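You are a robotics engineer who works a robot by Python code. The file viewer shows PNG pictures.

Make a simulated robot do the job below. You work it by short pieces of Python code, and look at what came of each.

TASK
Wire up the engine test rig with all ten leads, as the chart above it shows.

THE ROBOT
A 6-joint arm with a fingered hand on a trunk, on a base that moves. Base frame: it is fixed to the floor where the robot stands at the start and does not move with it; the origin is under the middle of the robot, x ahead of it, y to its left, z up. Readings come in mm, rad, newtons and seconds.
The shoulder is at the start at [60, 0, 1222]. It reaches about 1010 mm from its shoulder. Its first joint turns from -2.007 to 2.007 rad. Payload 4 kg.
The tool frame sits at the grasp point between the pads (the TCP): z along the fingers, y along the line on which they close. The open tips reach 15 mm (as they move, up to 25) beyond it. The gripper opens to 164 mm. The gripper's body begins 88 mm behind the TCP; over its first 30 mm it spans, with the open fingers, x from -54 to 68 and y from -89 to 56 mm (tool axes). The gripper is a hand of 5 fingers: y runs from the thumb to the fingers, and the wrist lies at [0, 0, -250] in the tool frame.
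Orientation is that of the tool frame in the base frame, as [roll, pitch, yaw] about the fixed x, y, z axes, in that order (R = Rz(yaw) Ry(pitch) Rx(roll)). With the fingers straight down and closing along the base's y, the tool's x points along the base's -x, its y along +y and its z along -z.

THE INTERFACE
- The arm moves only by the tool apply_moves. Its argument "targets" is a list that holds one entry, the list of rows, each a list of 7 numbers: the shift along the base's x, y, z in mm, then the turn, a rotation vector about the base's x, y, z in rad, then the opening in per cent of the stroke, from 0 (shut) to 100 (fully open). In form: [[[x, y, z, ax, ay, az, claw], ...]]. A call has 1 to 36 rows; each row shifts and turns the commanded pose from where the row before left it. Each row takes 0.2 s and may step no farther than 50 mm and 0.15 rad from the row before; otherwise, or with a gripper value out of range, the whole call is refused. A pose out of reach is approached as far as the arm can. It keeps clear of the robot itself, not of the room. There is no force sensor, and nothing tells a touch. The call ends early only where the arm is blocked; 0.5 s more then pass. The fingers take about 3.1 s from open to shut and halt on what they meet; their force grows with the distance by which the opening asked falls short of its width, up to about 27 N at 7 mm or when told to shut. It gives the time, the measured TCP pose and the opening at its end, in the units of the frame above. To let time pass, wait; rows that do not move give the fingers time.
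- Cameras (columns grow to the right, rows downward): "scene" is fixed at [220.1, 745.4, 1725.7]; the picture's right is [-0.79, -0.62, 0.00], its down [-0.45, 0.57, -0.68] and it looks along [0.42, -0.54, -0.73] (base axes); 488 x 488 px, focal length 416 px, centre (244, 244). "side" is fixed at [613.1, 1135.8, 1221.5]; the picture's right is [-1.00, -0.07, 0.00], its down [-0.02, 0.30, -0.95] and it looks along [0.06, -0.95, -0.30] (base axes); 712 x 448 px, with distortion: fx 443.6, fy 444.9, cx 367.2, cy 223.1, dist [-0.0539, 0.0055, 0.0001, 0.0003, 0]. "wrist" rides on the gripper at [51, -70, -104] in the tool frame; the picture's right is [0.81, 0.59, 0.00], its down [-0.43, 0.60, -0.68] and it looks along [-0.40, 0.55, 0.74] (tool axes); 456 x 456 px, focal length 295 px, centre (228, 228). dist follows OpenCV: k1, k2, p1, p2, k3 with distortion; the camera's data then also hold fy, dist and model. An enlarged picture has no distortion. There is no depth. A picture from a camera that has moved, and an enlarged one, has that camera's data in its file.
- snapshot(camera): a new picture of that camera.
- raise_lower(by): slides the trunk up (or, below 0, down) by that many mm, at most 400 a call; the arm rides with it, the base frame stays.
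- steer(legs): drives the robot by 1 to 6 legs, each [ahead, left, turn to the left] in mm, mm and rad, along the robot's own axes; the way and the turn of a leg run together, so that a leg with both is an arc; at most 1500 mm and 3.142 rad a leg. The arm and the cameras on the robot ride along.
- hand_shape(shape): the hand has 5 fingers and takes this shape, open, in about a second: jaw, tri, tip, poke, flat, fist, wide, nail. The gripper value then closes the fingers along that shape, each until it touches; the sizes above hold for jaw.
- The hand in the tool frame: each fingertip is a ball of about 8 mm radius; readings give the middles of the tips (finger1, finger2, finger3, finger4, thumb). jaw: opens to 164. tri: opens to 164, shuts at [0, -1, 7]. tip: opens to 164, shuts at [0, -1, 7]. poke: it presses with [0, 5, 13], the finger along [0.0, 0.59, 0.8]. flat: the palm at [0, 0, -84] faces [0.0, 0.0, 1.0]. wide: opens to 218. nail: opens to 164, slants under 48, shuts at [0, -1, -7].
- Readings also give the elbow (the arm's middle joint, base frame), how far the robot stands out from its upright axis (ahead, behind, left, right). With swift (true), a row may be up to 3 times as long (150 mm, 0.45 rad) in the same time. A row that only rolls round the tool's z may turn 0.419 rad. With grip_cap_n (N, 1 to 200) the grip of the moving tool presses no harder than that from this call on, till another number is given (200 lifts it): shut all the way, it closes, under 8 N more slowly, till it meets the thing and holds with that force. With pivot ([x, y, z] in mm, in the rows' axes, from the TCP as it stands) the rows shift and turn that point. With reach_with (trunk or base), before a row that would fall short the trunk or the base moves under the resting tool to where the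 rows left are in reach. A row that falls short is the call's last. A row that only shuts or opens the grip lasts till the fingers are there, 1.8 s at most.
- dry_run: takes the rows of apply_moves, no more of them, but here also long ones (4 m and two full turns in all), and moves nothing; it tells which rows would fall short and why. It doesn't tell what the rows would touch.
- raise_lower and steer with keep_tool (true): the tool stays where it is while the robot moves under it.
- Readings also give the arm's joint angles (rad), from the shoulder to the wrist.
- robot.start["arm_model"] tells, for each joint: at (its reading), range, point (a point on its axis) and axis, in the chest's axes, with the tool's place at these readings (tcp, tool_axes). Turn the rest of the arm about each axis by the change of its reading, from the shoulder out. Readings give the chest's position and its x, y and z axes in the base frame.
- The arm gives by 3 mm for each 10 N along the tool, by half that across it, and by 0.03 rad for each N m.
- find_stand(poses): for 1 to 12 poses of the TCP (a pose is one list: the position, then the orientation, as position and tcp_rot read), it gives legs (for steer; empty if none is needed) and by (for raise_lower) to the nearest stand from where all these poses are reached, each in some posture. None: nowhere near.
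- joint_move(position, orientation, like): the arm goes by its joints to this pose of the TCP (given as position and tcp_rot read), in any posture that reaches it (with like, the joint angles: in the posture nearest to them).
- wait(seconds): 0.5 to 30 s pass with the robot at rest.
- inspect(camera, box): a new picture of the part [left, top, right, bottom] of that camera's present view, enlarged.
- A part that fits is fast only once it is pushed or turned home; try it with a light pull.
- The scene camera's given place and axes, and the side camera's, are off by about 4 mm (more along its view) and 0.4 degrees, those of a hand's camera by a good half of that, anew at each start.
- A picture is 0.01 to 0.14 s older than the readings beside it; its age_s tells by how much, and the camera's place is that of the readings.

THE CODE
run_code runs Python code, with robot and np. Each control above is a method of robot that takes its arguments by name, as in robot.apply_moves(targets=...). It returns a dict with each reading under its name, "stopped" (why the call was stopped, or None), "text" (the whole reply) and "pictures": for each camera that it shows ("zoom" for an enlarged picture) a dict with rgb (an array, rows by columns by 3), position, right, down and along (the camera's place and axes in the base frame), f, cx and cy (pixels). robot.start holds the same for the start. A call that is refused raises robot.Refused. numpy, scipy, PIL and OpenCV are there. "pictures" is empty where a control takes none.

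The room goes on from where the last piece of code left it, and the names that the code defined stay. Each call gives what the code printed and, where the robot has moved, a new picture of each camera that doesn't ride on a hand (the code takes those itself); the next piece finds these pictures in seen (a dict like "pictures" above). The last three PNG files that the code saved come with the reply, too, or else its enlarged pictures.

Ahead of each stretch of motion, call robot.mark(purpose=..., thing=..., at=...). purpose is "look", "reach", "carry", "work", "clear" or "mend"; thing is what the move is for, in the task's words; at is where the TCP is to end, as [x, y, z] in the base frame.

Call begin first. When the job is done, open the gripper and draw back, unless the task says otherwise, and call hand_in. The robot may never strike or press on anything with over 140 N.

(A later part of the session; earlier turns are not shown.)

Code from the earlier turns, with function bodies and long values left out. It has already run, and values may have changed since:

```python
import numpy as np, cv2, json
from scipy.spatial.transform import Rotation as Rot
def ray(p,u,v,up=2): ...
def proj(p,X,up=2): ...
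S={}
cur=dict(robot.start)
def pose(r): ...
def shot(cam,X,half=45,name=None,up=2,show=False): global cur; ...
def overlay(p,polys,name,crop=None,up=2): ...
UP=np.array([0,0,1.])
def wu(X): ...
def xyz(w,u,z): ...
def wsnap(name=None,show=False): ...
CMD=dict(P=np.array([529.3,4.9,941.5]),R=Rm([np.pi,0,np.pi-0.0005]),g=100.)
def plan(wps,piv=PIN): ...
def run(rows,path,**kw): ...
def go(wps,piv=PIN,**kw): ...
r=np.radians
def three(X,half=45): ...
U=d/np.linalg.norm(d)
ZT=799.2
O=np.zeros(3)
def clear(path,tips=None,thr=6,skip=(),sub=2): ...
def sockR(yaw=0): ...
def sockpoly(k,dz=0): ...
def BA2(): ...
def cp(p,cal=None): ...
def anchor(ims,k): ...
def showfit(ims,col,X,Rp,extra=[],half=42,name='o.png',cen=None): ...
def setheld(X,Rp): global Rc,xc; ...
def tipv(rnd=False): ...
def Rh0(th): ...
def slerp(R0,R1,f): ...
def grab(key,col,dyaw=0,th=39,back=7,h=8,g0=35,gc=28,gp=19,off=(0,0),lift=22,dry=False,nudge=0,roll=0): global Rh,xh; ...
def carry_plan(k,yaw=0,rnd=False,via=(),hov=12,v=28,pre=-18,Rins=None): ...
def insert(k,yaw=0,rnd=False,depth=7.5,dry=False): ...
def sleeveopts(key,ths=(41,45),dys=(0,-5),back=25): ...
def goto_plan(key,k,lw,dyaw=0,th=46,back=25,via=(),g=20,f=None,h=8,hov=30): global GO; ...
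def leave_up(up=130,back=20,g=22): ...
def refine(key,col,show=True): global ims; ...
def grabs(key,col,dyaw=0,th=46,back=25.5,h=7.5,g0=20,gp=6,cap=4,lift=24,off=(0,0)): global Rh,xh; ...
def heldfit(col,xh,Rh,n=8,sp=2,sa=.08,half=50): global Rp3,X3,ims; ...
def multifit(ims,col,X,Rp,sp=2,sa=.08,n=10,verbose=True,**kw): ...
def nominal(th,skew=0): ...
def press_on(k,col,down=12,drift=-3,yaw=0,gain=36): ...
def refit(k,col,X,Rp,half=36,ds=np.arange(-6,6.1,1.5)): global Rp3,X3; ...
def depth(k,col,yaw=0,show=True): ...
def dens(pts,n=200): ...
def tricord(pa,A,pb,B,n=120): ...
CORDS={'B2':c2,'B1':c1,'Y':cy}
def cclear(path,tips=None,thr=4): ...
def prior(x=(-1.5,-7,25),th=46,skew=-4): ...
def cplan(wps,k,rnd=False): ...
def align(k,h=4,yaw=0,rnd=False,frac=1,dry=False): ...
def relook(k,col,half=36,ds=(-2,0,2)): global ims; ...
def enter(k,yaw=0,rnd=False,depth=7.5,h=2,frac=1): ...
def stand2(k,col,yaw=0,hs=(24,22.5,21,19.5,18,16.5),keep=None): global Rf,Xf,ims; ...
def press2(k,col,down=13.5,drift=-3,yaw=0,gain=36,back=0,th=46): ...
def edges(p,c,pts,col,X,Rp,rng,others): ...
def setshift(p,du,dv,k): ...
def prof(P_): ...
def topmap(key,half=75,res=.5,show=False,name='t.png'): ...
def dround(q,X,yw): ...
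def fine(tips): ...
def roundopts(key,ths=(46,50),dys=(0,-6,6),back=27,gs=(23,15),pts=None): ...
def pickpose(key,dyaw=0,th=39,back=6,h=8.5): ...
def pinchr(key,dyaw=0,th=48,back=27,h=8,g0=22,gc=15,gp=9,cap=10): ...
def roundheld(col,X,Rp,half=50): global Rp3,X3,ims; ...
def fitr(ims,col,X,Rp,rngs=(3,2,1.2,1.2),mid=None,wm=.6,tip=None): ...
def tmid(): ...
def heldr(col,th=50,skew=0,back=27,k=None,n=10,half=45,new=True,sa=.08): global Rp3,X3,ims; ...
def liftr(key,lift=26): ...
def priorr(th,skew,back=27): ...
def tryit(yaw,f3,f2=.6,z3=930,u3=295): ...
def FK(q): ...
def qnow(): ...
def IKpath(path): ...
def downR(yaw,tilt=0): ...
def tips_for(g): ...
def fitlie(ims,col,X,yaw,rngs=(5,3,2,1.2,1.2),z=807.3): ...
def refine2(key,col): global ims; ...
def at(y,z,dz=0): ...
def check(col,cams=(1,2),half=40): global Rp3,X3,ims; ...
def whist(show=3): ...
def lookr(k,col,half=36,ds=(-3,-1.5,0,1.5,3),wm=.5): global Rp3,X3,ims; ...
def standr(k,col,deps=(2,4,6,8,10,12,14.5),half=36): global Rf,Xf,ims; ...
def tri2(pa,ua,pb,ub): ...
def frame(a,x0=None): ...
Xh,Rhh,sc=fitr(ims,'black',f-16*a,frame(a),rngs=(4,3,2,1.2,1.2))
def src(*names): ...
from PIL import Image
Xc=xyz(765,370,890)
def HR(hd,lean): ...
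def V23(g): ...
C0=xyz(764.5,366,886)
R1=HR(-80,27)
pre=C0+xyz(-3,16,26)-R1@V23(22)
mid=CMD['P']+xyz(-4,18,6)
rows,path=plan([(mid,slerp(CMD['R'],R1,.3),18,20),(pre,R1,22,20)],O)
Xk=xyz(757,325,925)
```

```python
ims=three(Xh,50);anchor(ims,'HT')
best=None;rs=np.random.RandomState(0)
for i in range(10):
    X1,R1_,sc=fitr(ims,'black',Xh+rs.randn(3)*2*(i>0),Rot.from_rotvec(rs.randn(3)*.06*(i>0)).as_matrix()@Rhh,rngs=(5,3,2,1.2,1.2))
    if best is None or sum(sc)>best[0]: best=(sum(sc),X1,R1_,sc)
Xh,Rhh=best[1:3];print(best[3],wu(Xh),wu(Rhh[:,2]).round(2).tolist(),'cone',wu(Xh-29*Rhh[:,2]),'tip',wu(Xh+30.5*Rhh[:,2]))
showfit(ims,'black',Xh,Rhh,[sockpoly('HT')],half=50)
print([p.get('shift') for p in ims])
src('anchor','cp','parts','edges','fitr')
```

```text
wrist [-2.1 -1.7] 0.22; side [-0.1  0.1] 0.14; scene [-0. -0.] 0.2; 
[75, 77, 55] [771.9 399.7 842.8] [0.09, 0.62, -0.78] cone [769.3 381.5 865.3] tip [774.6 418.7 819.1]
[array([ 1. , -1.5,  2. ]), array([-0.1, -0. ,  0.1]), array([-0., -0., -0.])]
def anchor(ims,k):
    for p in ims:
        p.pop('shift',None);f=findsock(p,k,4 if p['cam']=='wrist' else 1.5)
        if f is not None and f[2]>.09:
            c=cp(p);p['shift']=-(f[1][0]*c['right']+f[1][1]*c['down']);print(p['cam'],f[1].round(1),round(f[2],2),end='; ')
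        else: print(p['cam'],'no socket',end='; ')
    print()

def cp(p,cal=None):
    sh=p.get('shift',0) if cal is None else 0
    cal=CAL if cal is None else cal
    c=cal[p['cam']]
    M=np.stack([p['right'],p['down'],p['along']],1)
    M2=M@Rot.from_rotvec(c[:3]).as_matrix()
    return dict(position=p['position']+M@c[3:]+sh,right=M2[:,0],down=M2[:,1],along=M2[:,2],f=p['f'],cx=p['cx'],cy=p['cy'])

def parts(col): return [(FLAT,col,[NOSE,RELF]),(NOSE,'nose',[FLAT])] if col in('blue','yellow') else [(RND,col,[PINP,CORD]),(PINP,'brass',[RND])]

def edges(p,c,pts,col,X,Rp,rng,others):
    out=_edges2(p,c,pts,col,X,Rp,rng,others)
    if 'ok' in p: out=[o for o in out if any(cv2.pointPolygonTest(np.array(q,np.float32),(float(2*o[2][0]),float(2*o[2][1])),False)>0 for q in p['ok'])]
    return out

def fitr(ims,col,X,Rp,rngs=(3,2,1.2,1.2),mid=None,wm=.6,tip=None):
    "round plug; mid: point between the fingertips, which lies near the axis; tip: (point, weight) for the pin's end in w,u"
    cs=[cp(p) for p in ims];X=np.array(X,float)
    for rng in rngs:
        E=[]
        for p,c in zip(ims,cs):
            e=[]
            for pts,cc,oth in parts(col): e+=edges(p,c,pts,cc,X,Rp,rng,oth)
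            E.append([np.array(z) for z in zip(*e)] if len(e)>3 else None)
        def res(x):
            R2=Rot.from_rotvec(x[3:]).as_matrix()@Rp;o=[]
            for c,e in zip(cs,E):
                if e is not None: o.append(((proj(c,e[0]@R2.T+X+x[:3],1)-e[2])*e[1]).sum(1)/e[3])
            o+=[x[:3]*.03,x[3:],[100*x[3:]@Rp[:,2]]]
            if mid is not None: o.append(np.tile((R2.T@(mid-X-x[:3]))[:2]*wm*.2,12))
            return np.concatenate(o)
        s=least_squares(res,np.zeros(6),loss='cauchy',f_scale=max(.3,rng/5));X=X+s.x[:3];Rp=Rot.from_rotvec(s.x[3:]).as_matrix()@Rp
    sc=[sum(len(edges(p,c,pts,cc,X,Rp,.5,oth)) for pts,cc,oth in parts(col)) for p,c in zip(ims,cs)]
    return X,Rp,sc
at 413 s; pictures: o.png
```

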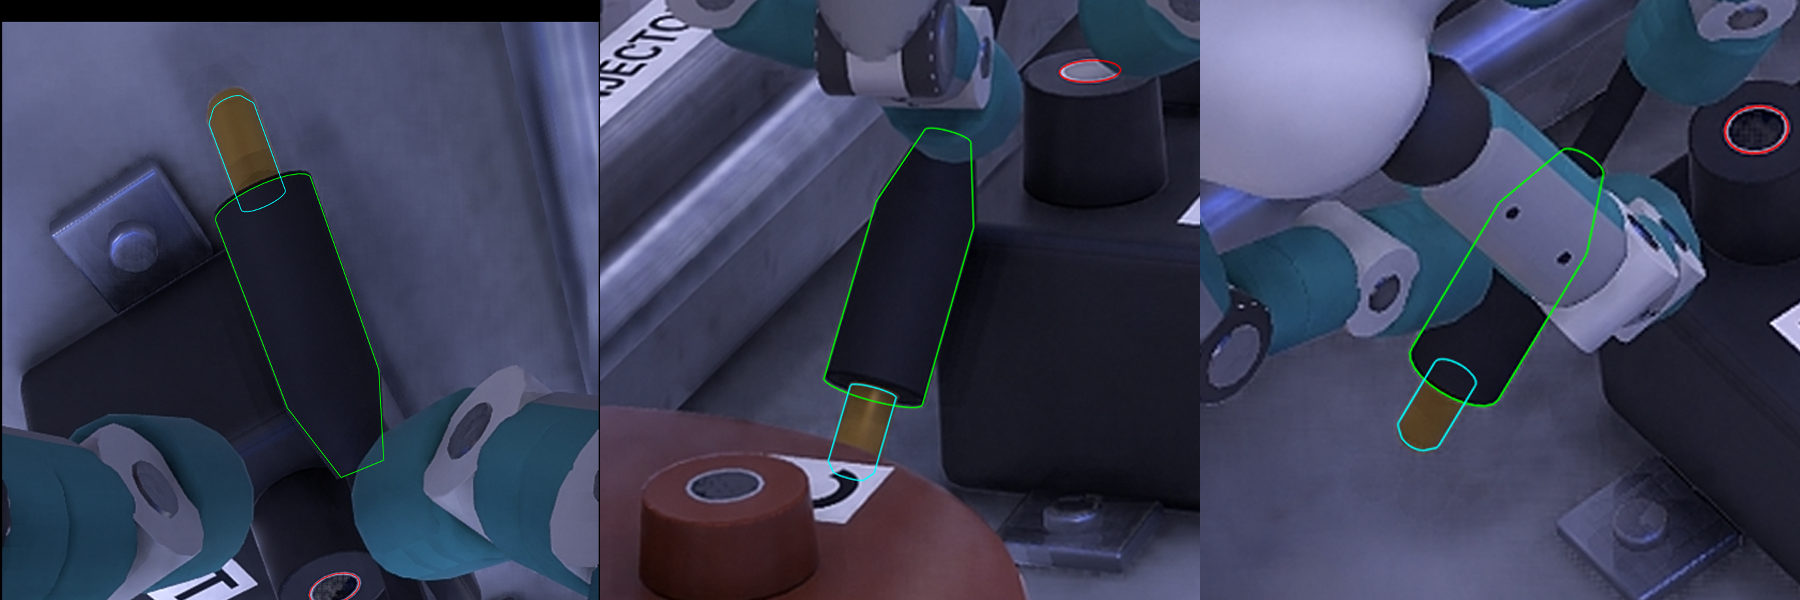

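```python
R1=HR(-82,23);e=pose(cur)[0]-CMD['P'];e[2]=0
Q=xyz(767,360.5,881.5)-e
wps=[(Q+xyz(0,9,12)-R1@V23(19),R1,19,12),(Q-R1@V23(18),R1,18,6),(Q+xyz(0,2,2)-R1@V23(9),R1,9,2.5),(None,None,9,5)]
rows,path=plan(wps,O);print(len(rows),clear(path,None,5),cclear(path,None,4))
robot.mark(purpose='mend',thing='black lead: cradle its cord just behind the hanging plug',at=path[-1][0].round(0).tolist())
run(rows,path,grip_cap_n=8);print(cur['fingertips'])
def view(X,half=50,name='o.png',cams=('wrist','side','scene'),extra=[]):
    global ims
    ims=[shot(c,X,half*1.1) for c in cams];P,R=pose(cur)
    Image.fromarray(np.hstack([overlay(p,[(P+R@t,(255,0,0)) for t in np.array(cur['fingertips'])]+extra,None,(X,half)) for p in ims])).save(name)
view(xyz(768,385,865),55)
```

```text
9 {'sHT/f3.7': (3.0, 4), 'sHT/f4.7': (0.5, 8)} {'B2/f2': (-1.8, 4)}
t 415.0 err [-3.5 -1.   0.9] [0.28, -0.06, -0.06] w 24.6
[[10.1, -4.2, 0.4], [10.6, 9.1, 3.0], [-9.2, 10.0, 2.8], [-9.5, -4.2, 1.0], [0.0, -14.0, 3.6]]
at 417 s; pictures: scene, side, o.png
```

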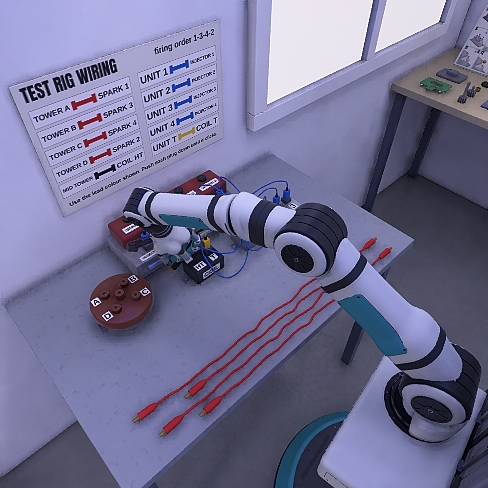

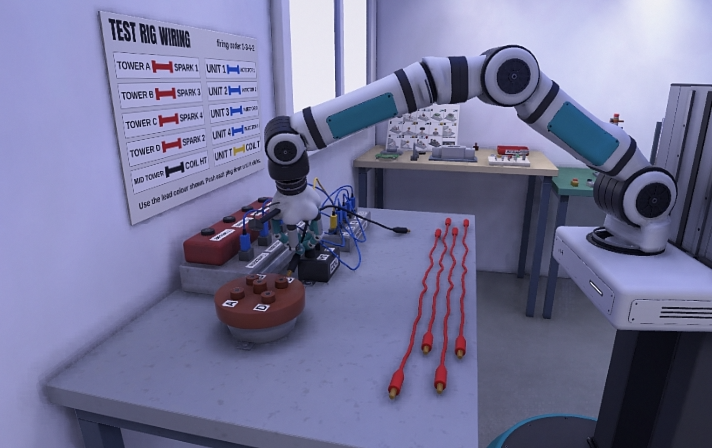

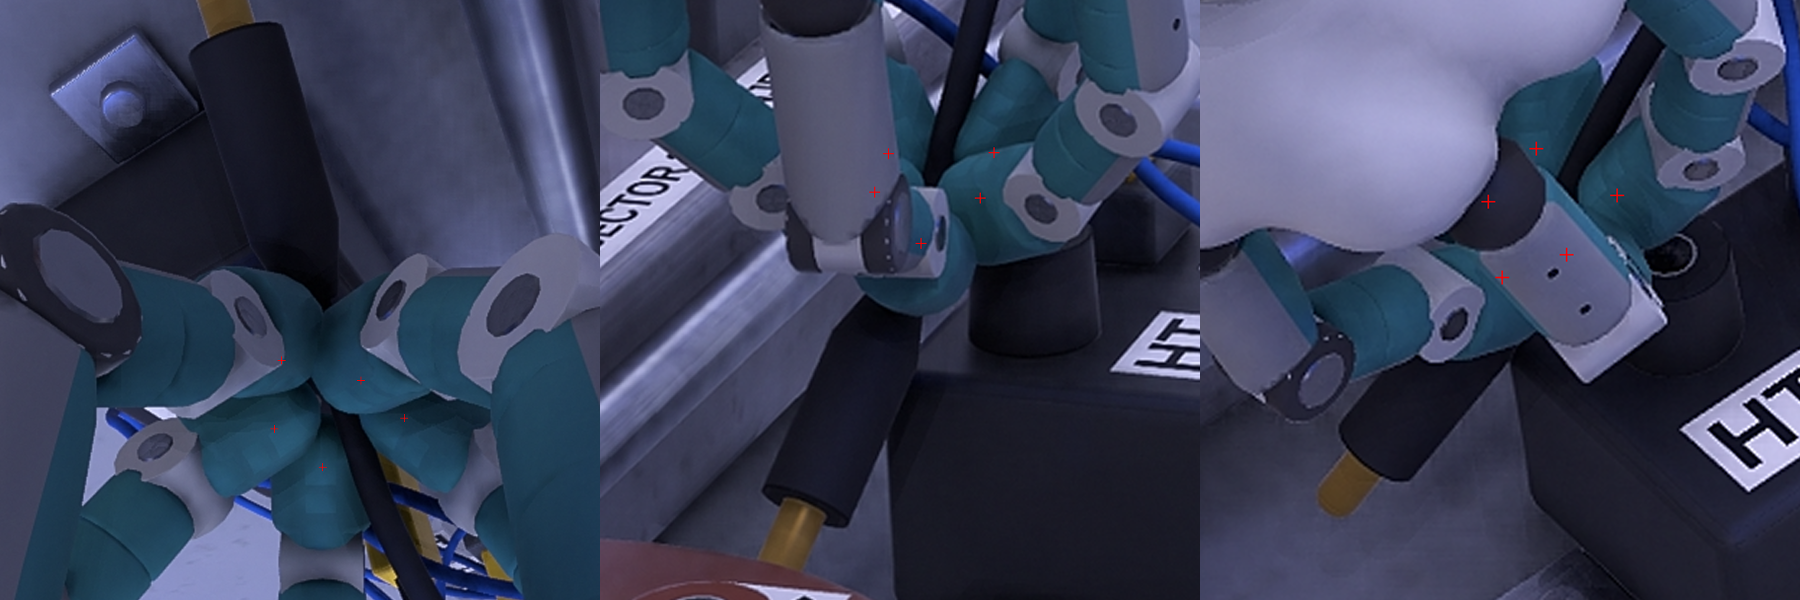

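```python
pv=np.array(cur['fingertips'])[1:3].mean(0);P,R=pose(cur);m0=P+R@pv;print(wu(m0));mc=CMD['P']+CMD['R']@pv
tip0=Xh+30.5*Rhh[:,2]
d=xyz(-13,40,ZT+2.5-tip0[2])
wps=[(mc+xyz(-1,8,4),None,None,9),(mc+xyz(-7,28,0),None,None,14),(mc+d,None,None,12)]
rows,path=plan(wps,pv);print(len(rows),clear(path,cur['fingertips'],5),cclear(path,cur['fingertips'],4))
robot.mark(purpose='mend',thing='black lead: draw the hanging plug clear of the coil',at=path[-1][0].round(0).tolist())
run(rows,path);print(cur['fingertips'])
def fit3(col,X0,R0,half=50,n=8,cams=(0,1,2),sp=2,sa=.06,new=True,wshift=2.0):
    global ims
    if new:
        ims=three(X0,half+5);ims[0]['shift']=wshift*cp(ims[0])['down']
    best=None;rs=np.random.RandomState(0)
    for i in range(n):
        X1,R1_,sc=fitr([ims[j] for j in cams],col,X0+rs.randn(3)*sp*(i>0),Rot.from_rotvec(rs.randn(3)*sa*(i>0)).as_matrix()@R0,rngs=(5,3,2,1.2,1.2))
        if best is None or sum(sc)>best[0]: best=(sum(sc),X1,R1_,sc)
    X,Rp=best[1:3];P,R=pose(cur);y=np.cross(Rp[:,2],R[:,0]);y/=np.linalg.norm(y);Rp=np.stack([np.cross(y,Rp[:,2]),y,Rp[:,2]],1)
    print(best[3],wu(X),wu(Rp[:,2]).round(2).tolist(),'cone',wu(X-29*Rp[:,2]),'tip',wu(X+30.5*Rp[:,2]))
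    a=R.T@Rp[:,2];print('theta %.1f skew %.1f'%(np.degrees(np.arctan2(-a[1],a[2])),np.degrees(np.arcsin(a[0]))),'tips in plug',[(Rp.T@(P+R@t-X)).round(1).tolist() for t in np.array(cur['fingertips'])])
    showfit(ims,col,X,Rp,[(P+R@t,(255,0,0)) for t in np.array(cur['fingertips'])],half=half);return X,Rp
Xh2,Rh2=fit3('black',Xh+d,Rhh,55,sp=4,sa=.1,n=14)
```

```text
[766.2 365.9 887. ]
5 {} {}
t 418.9 err [-3.4 -2.5  2.5] [0.05, -0.06, -0.17] w 19.4
[[9.2, -3.5, 2.1], [7.8, 10.0, 4.2], [-7.8, 8.3, 4.6], [-9.3, -2.9, 2.8], [0.5, -11.7, 3.2]]
[116, 13, 83] [751.6 436.6 827. ] [0.02, 0.58, -0.81] cone [751.1 419.7 850.6] tip [752.2 454.3 802.2]
theta 58.1 skew 5.6 tips in plug [[10.2, -6.9, -43.2], [9.9, 2.0, -53.6], [-5.8, 1.5, -53.5], [-8.2, -6.0, -45.1], [0.8, -10.3, -36.5]]
at 419 s; pictures: scene, side, o.png
```

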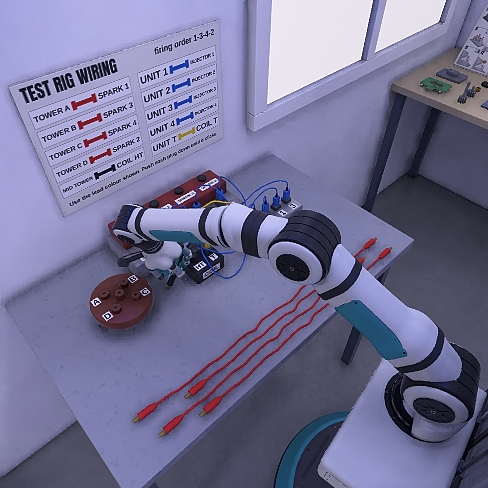

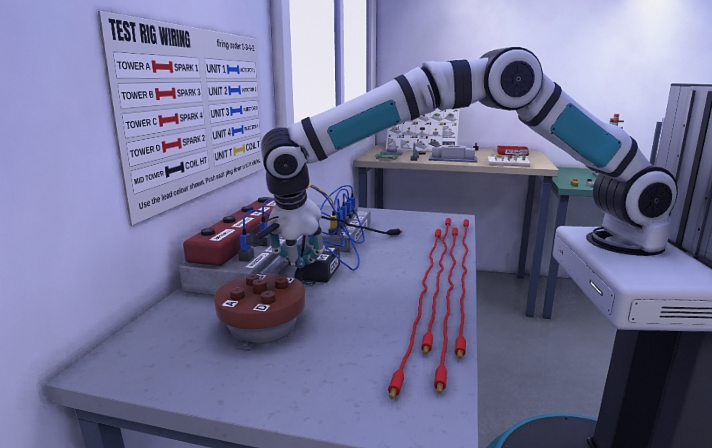

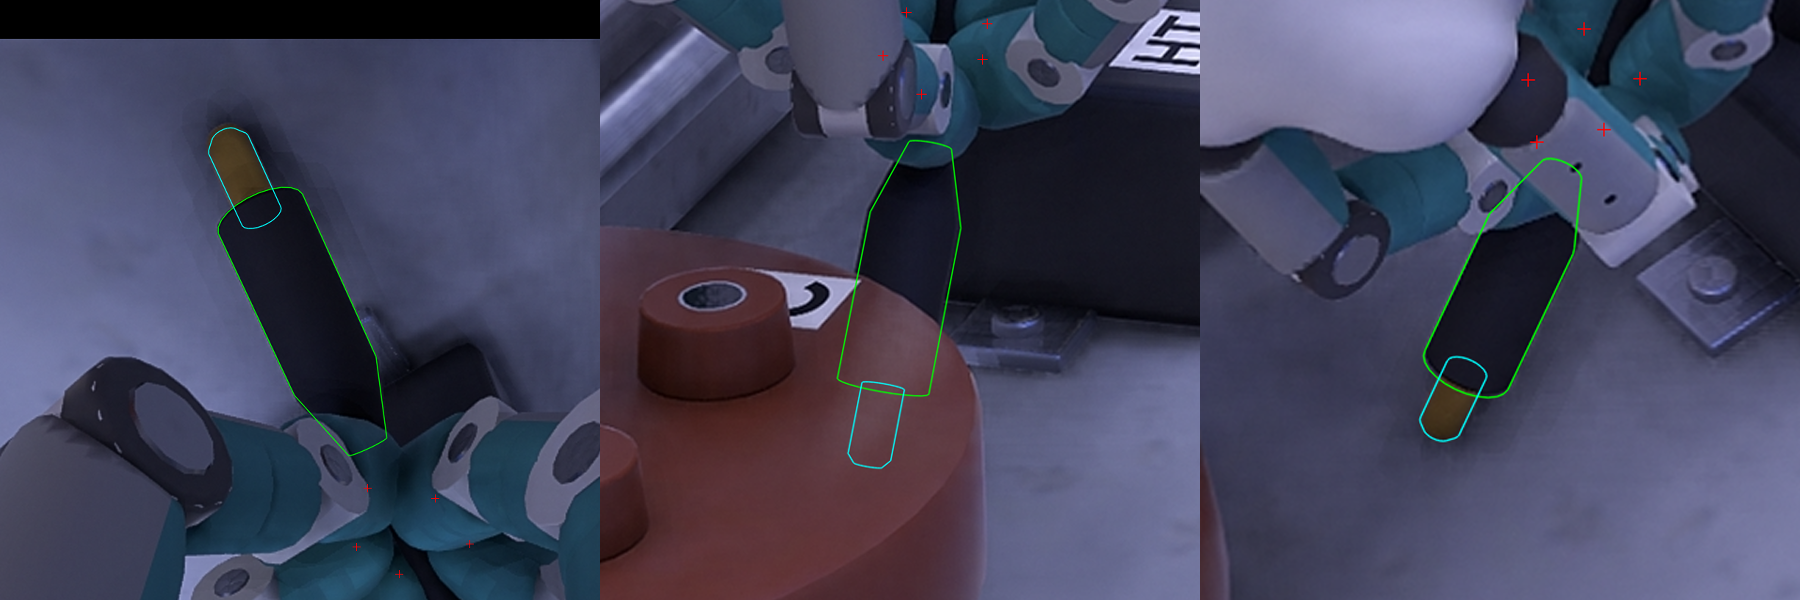

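```python
def dplug(pts,X,Rp):
    L=(pts-X)@Rp;rr=np.hypot(L[:,0],L[:,1]);zs=np.arange(-29,30.6,.5);R_=np.where(zs>16,3.9,np.interp(zs,[-29,-15,16],[4,8.4,8.4]))
    return np.hypot(np.maximum(rr[:,None]-R_,0),L[:,2:3]-zs).min(1)-8
def tipgap(path,X,Rp,e=0): 
    for P,R,g in path: print(round(g,1),dplug(tips_for(g)@R.T+P+e,X,Rp).round(1).tolist())
e=pose(cur)[0]-CMD['P'];e=e*[1,1,.6]
Rf_=HR(-92,0);Rq=frame(Rh2[:,2]);n_=-U-(-U@Rh2[:,2])*Rh2[:,2];n_/=np.linalg.norm(n_);a_=Rh2[:,2]
def at_(y,z): return Xh2+n_*y+a_*z-e
Ra=slerp(CMD['R'],Rf_,.45);Rb=slerp(CMD['R'],Rf_,.85)
wps=[(at_(5,-52)-Ra@V23(11),Ra,11,5),(at_(5.5,-38)-Rb@V23(12),Rb,12,6),(at_(7,-28)-Rf_@V23(15),Rf_,15,6),(at_(9,-20)-Rf_@V23(17.5),Rf_,17.5,5)]
rows,path=plan(wps,O);print(len(rows),clear(path,None,5),cclear(path,None,4));tipgap(path,Xh2,Rh2,e)
print(robot.dry_run(targets=[rows])['text'][:100])
```

```text
9 {'dist/f5.3': (4.5, 8)} {}
10.0 [6.9, 16.7, 17.6, 8.4, -0.2]
11.0 [7.4, 15.6, 16.6, 9.6, 3.1]
11.3 [6.6, 11.4, 12.2, 7.9, 3.2]
11.7 [6.2, 7.5, 7.9, 6.9, 3.3]
12.0 [5.8, 3.9, 4.0, 6.0, 3.5]
13.5 [5.7, 1.8, 1.6, 5.5, 4.8]
15.0 [6.3, 1.3, 0.8, 5.8, 6.5]
16.2 [7.2, 1.1, 0.6, 6.6, 7.0]
17.5 [8.0, 1.0, 0.4, 7.3, 7.5]
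every row is in reach
fingertips at the last pose, as now bent (base frame): [[821.0, 315.0, 842.0],
at 419 s; pictures: scene, side
```

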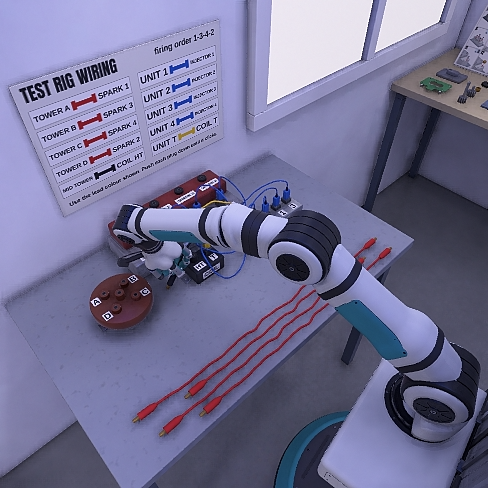

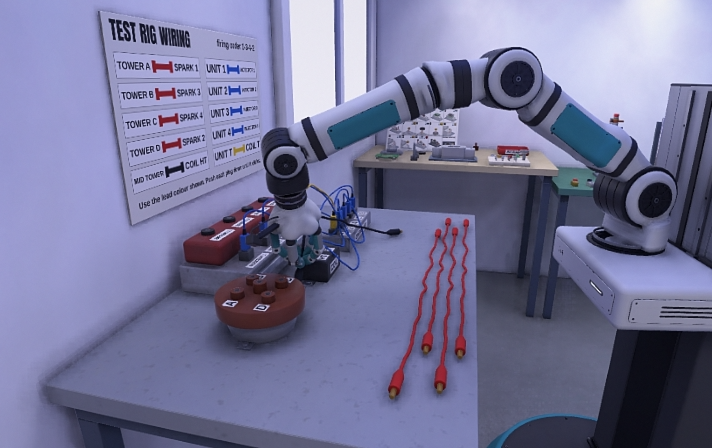

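```python
wps=[(at_(5,-52)-Ra@V23(13.5),Ra,13.5,5),(None,None,13.5,5)]
rows,path=plan(wps,O)
robot.mark(purpose='reach',thing='black lead, first plug',at=(at_(9,-20)-Rf_@V23(17.5)).round(0).tolist())
run(rows,path);print(cur['fingertips'])
Xh2,Rh2=fit3('black',Xh2,Rh2,60,sp=2,sa=.06,n=8)
```

```text
t 420.0 err [-2.3 -0.7  0.6] [0.02, 0.1, -0.09] w 21.5
[[18.2, -6.0, 6.9], [10.8, 16.3, 7.6], [-11.0, 15.7, 6.9], [-17.9, -5.7, 6.6], [-0.4, -19.2, 7.0]]
[9, 16, 2] [751.6 441.1 825.8] [0.13, 0.98, -0.15] cone [747.8 412.7 830. ] tip [755.6 471.  821.3]
theta 94.0 skew 10.8 tips in plug [[19.8, -32.3, -17.6], [16.7, -33.1, -40.9], [-4.8, -33.8, -44.4], [-15.6, -32.6, -24.7], [-1.0, -31.3, -8.2]]
at 420 s; pictures: scene, side, o.png
```

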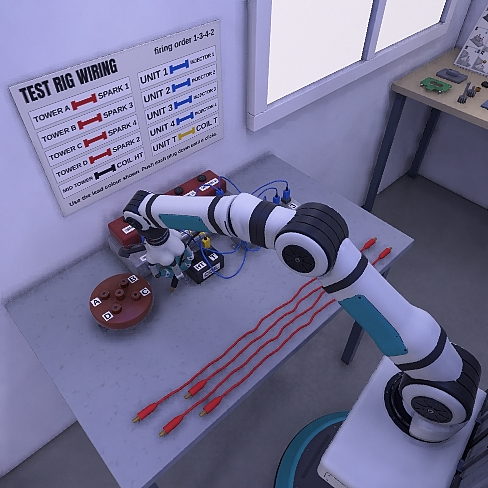

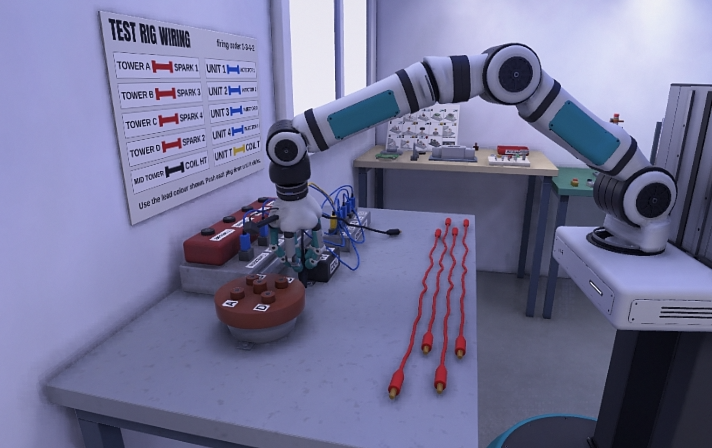

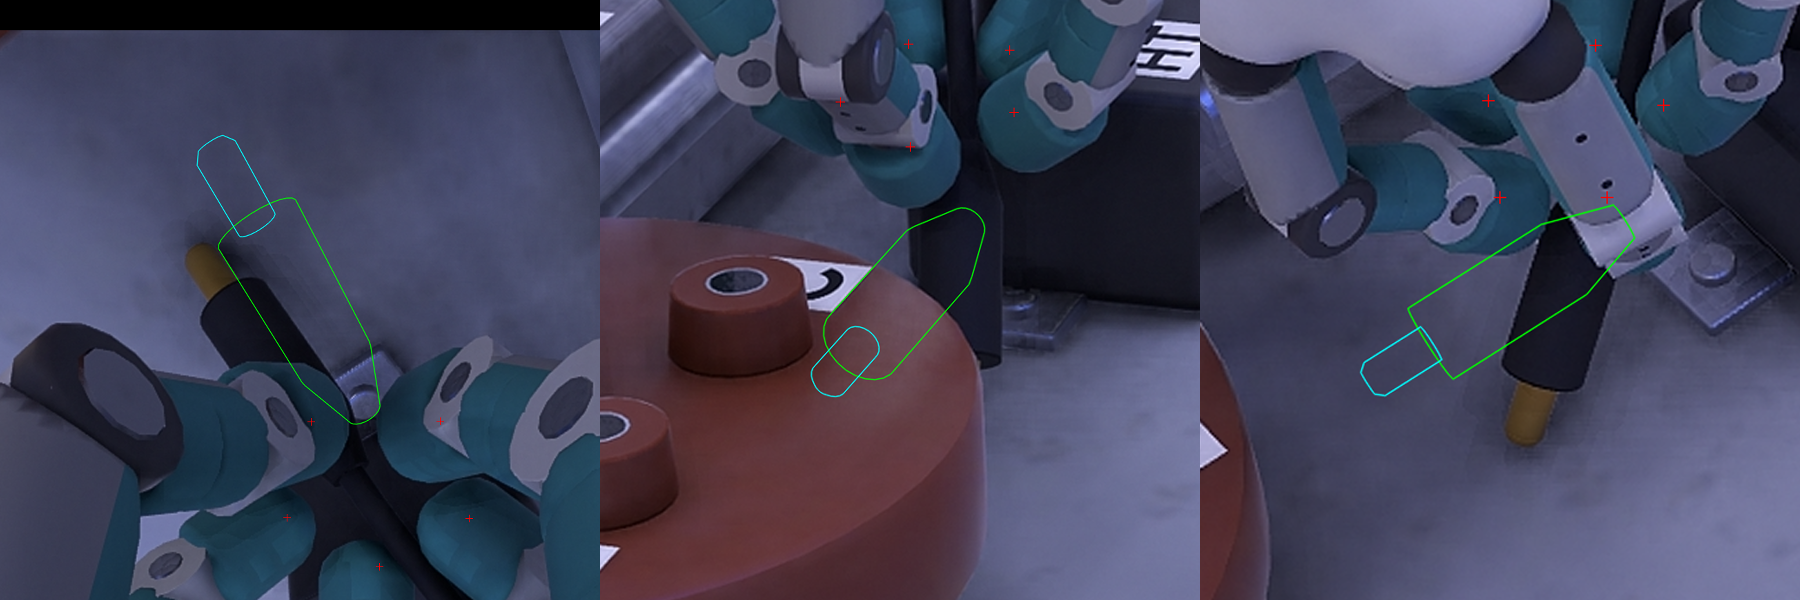

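```python
def unview(j,u,v,X,half):
    "ray through pixel (u,v) of panel j of the last overlay (centre X, half width half)"
    p=ims[j];c=cp(p);u0,v0=proj(c,X,2);s=2*c['f']/((X-c['position'])@c['along']);k=600/(2*half*s)
    return ray(c,(u-600*j)/k+u0-half*s,v/k+v0-half*s,2)
def trip(X,half,*obs):
    A=np.zeros((3,3));b=np.zeros(3)
    for u,v in obs:
        o,d=unview(int(u//600),u,v,X,half);d=d/np.linalg.norm(d);M=np.eye(3)-np.outer(d,d);A+=M;b+=M@o
    return np.linalg.solve(A,b)
tp=trip(Xh2,60,(198,252),(1524,440));ce=trip(Xh2,60,(348,472),(958,125));print(wu(tp),wu(ce),np.linalg.norm(tp-ce))
a=(tp-ce)/np.linalg.norm(tp-ce)
Xh2,Rh2=fit3('black',tp-30.5*a,frame(a),55,sp=1.5,sa=.05,n=10)
```

```text
[734.3 451.6 805. ] [745.8 421.  855.4] 60.09766125419913
[80, 2, 80] [739.5 433.7 829.4] [-0.17, 0.59, -0.79] cone [744.4 416.5 852.2] tip [734.3 451.8 805.4]
theta 50.2 skew -8.1 tips in plug [[24.1, -11.8, -34.2], [14.4, 3.0, -49.7], [-7.1, 2.1, -46.6], [-11.7, -11.8, -29.6], [7.1, -20.2, -21.5]]
at 420 s; pictures: o.png
```

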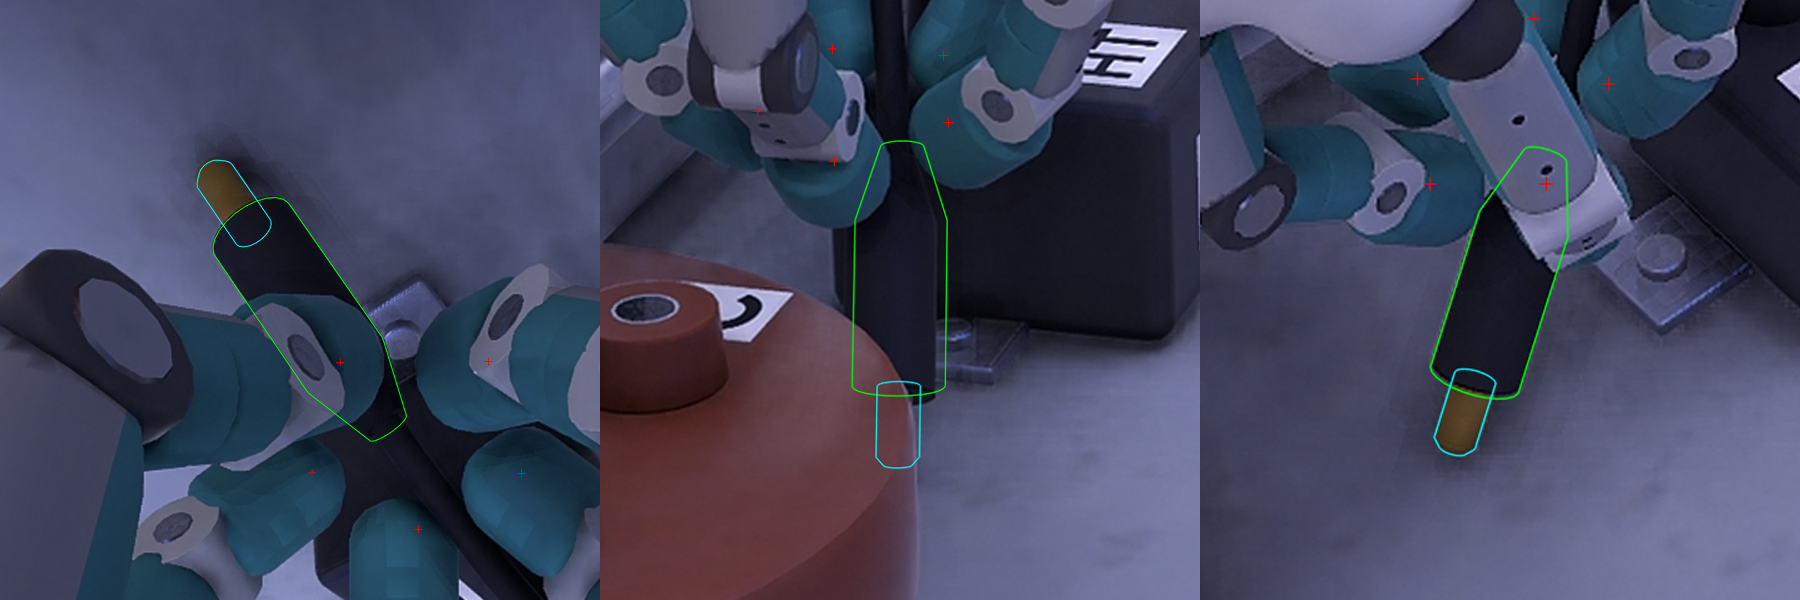

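```python
Xh2,Rh2=fit3('black',Xh2+xyz(2,-1,-2),Rh2,55,sp=.7,sa=.02,n=6,cams=(1,2),new=False)
e=pose(cur)[0]-CMD['P'];e=e*[1,1,.6]
a_=Rh2[:,2];aw=wu(a_);hd=np.degrees(np.arctan2(-aw[1],-aw[0]));print(hd)
Rf_=HR(-80,-2);n_=Rf_[:,1]-(Rf_[:,1]@a_)*a_;n_/=np.linalg.norm(n_)
Rb=slerp(CMD['R'],Rf_,.6)
wps=[(at_(5,-38)-Rb@V23(14),Rb,14,6),(at_(7,-28)-Rf_@V23(16),Rf_,16,6),(at_(9,-20)-Rf_@V23(18),Rf_,18,5)]
rows,path=plan(wps,O);print(len(rows),clear(path,None,5),cclear(path,None,4));tipgap(path,Xh2,Rh2,e)
```

```text
[32, 89] [743.1 431.5 825.1] [-0.23, 0.64, -0.74] cone [749.6 413.  846.5] tip [736.1 450.9 802.6]
theta 54.0 skew -11.2 tips in plug [[18.7, -18.5, -35.5], [8.1, -4.8, -51.4], [-13.3, -5.7, -47.1], [-16.8, -18.5, -29.0], [2.6, -26.2, -21.4]]
-70.37526903055641
7 {'coil/f3.5': (0.9, 5)} {}
13.7 [12.7, 11.1, 8.8, 8.8, 8.1]
13.8 [10.6, 7.8, 5.6, 6.3, 5.6]
14.0 [8.7, 5.4, 3.4, 3.9, 3.5]
15.0 [7.7, 2.4, 2.0, 4.2, 4.7]
16.0 [7.4, 1.3, 1.5, 5.5, 6.0]
17.0 [7.9, 0.9, 1.3, 6.1, 6.1]
18.0 [8.4, 0.6, 1.0, 6.7, 6.3]
at 420 s; pictures: o.png
```

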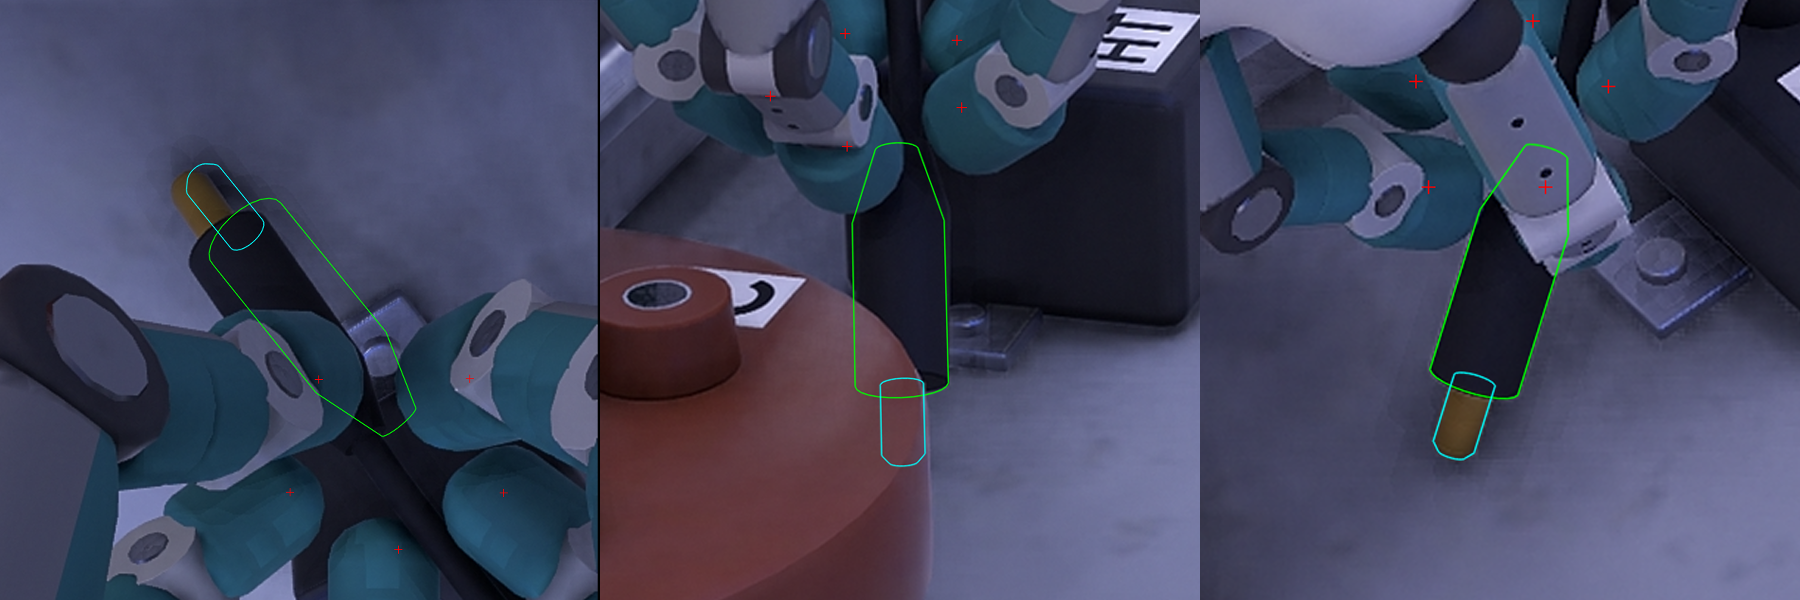

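```python
Xh2=xyz(742,432.2,826.5);a_=xyz(-.2,.615,-.765);a_/=np.linalg.norm(a_);Rh2=frame(a_)
Rf_=HR(-78,2);n_=Rf_[:,1]-(Rf_[:,1]@a_)*a_;n_/=np.linalg.norm(n_)
Rb=slerp(CMD['R'],Rf_,.6)
wps=[(at_(5,-38)-Rb@V23(14),Rb,14,6),(at_(7,-28)-Rf_@V23(16),Rf_,16,6),(at_(8.5,-20)-Rf_@V23(18),Rf_,18,5)]
rows,path=plan(wps,O);print(len(rows),clear(path,None,5),cclear(path,None,4))
run(rows,path);print(cur['fingertips'])
Xh3,Rh3=fit3('black',Xh2,Rh2,50,sp=2,sa=.06,n=10)
```

```text
6 {'coil/f3.5': (3.8, 4)} {}
t 421.9 err [-3.3  0.2 -0.4] [0.13, 0.06, -0.22] w 28.6
[[20.6, -6.4, 6.7], [13.0, 18.5, 6.9], [-13.0, 18.6, 6.7], [-21.1, -7.4, 7.0], [0.0, -23.6, 6.3]]
[55, 4, 55] [739.4 433.  826.7] [-0.2, 0.61, -0.77] cone [745.2 415.3 848.9] tip [733.2 451.6 803.3]
theta 41.6 skew -4.2 tips in plug [[22.6, -9.3, -4.9], [13.8, 9.5, -20.6], [-12.1, 9.4, -19.0], [-19.0, -9.8, -1.0], [2.8, -22.4, 7.7]]
at 422 s; pictures: scene, side, o.png
```

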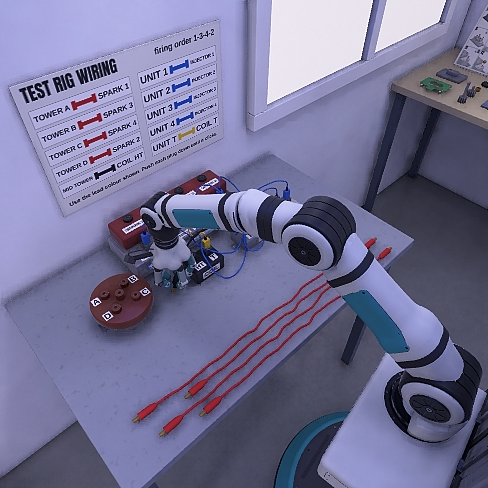

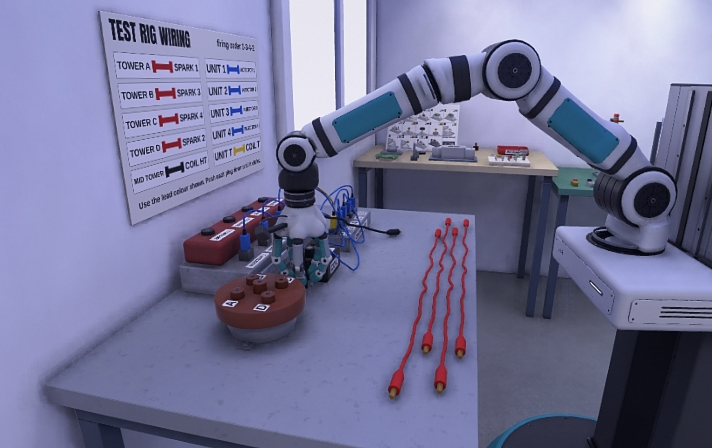

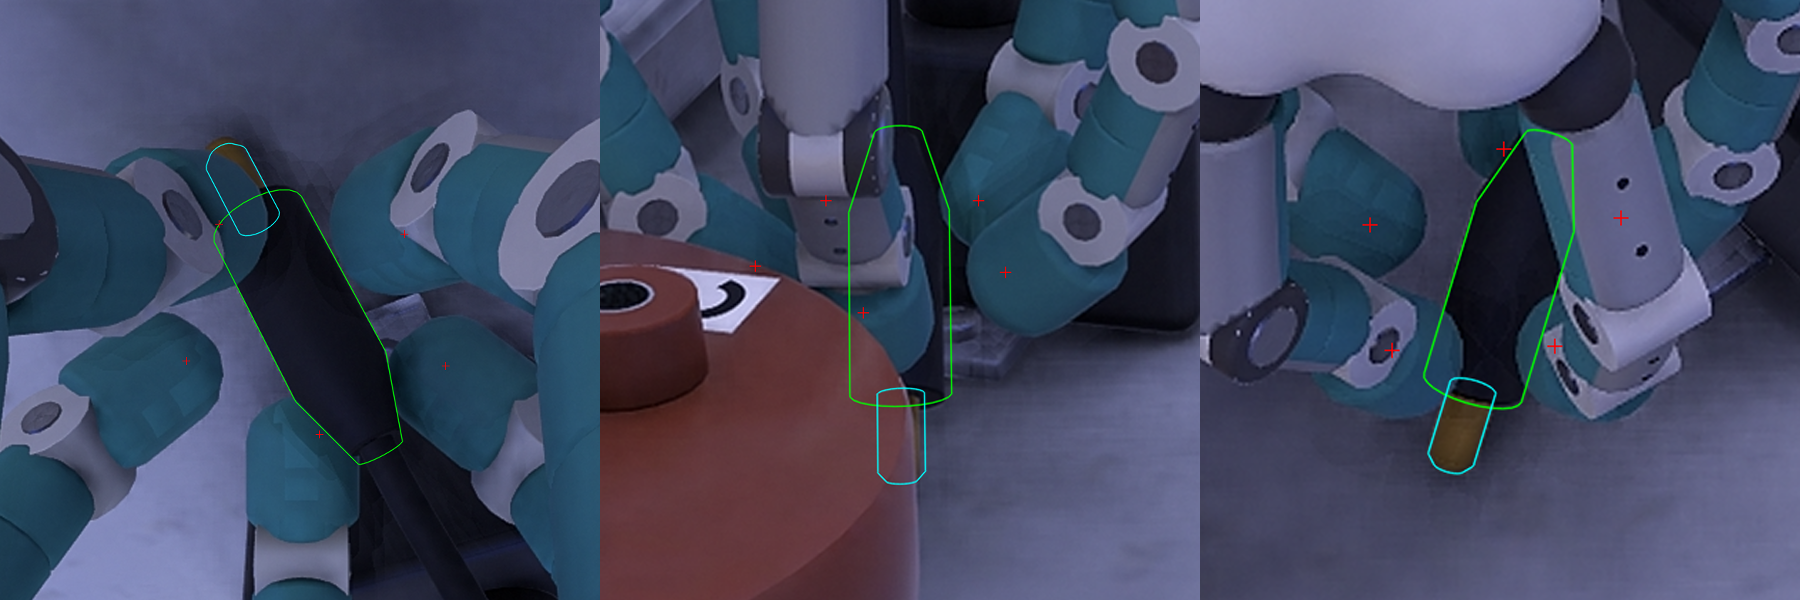

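```python
P0=CMD['P'].copy();yv=CMD['R'][:,1]
go([(P0+yv*1.5,None,14,5),(P0+yv*3+[0,0,1],None,9,5),(None,None,5,5),(None,None,5,5)],O,grip_cap_n=14);print(cur['fingertips'])
robot.mark(purpose='carry',thing='black lead to COIL HT',at=(S['HT']+[0,0,45]).round(0).tolist())
go([(CMD['P']+[0,0,25],None,None,12.5)],O);print(cur['fingertips'])
Xh3,Rh3=fit3('black',Xh3+[0,0,27],Rh3,50,sp=2,sa=.08,n=12)
```

```text
t 423.5 err [-3.2  0.4  0.2] [0.36, 0.08, -0.28] w 17.3
[[12.6, -4.5, 5.0], [9.8, 11.8, 5.7], [-9.4, 10.7, 6.3], [-12.8, -4.9, 4.6], [-0.3, -15.6, 6.2]]
t 424.3 err [-2.4 -0.8  0.1] [0.36, -0.04, -0.28] w 17.3
[[12.6, -4.5, 5.0], [9.2, 12.3, 5.1], [-9.4, 10.7, 6.3], [-12.8, -4.9, 4.6], [-0.3, -15.6, 6.2]]
[30, 24, 46] [741.1 432.  851.1] [-0.19, 0.54, -0.82] cone [746.7 416.3 874.8] tip [735.2 448.6 826.2]
theta 36.6 skew -4.6 tips in plug [[13.5, -7.5, -10.9], [9.3, 6.1, -20.6], [-9.1, 5.5, -17.1], [-11.8, -8.0, -9.0], [1.2, -15.7, -2.3]]
at 424 s; pictures: scene, side, o.png
```

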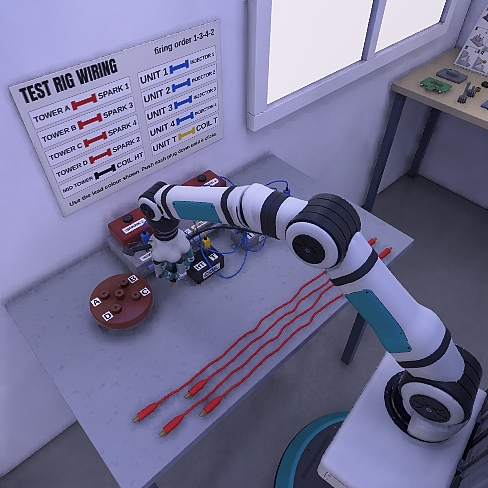

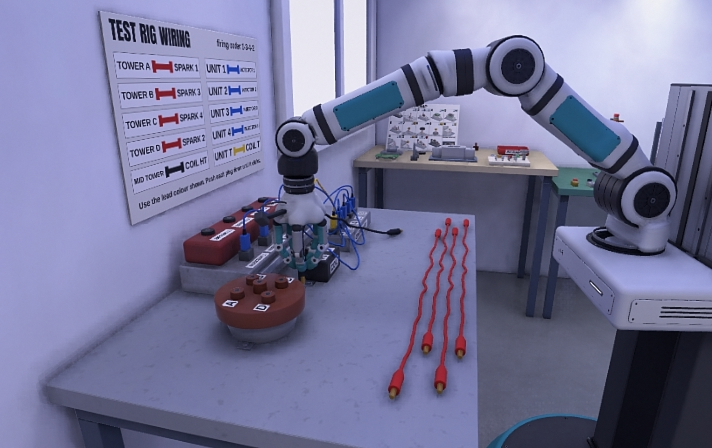

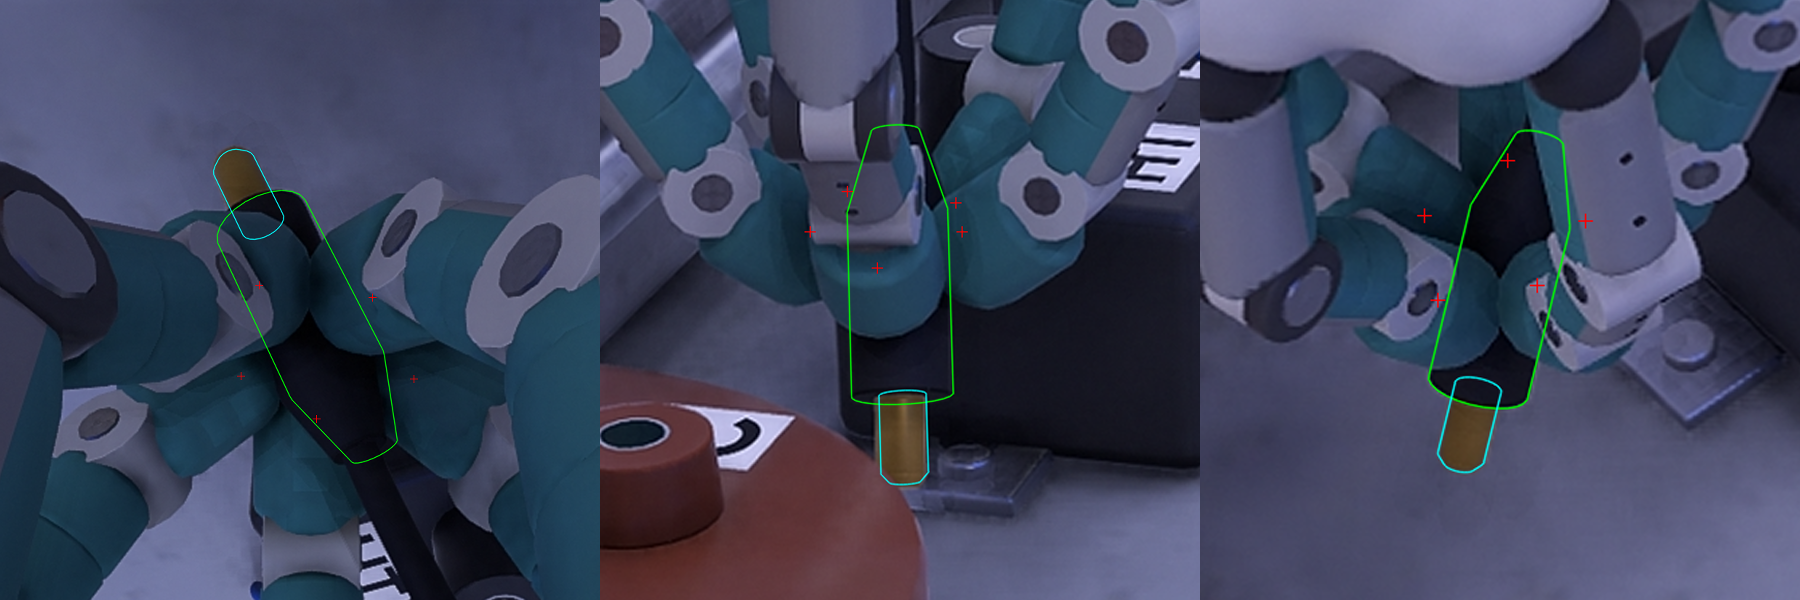

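```python
X3,Rp3=Xh3,Rh3;setheld(X3,Rp3)
for yw in (0,15,30,-15):
    Rins=Rot.from_rotvec([0,0,r(yw)]).as_matrix()@Rot.from_rotvec(np.cross(Rp3[:,2],-UP)/np.linalg.norm(np.cross(Rp3[:,2],-UP))*np.arccos(-Rp3[2,2])).as_matrix()@CMD['R']
    t0=CMD['P']+CMD['R']@tipv(True);k='HT'
    wps=[(t0+xyz(0,-12,40),slerp(CMD['R'],Rins,.4),None,22),(S[k]+xyz(0,22,16),slerp(CMD['R'],Rins,.9),None,22),(S[k]+[0,0,7],Rins,None,12)]
    print(yw);rows,path=cplan(wps,k,True);print(cclear([(S[k]-[0,0,14]-Rins@tipv(True),Rins,0)],cur['fingertips'],6),np.degrees(IKpath(path)[-1]).round(0))
```

```text
0
7 rows; path {} {} | home {}
every row is in reach
{} [-11.  40.  75. -40.  71. 114.]
15
7 rows; path {} {'Y/f3': (3.4, 6)} | home {}
every row is in reach
{} [-11.  34.  86. -43.  58. 105.]
30
8 rows; path {} {'Y/f3': (-1.0, 7)} | home {}
every row is in reach
{} [ -9.  28.  95. -46.  46.  96.]
-15
7 rows; path {} {'Y/f2': (2.1, 6)} | home {}
would fall short: row 5 (row 5: joint 5 at its end (1 is at the shoulder); short by 7.0 mm and 0.052 rad; the last pose is in reach with the trunk moved by 50.0 mm; with reach_with the robot looks for a place from which the rows are in reach)
fingertips at the last pose, as now bent (base frame): [[814.0, 240.0, 918.0], [807.0, 227.0, 928.0], [789.0, 231.0, 925.0], [788.0, 245.0, 916.0], [803.0, 249.0, 910.0]]
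{'Y/f2': (3.4, 0)} [-10.  48.  62. -36.  83. 121.]
at 424 s; pictures: scene, side
```

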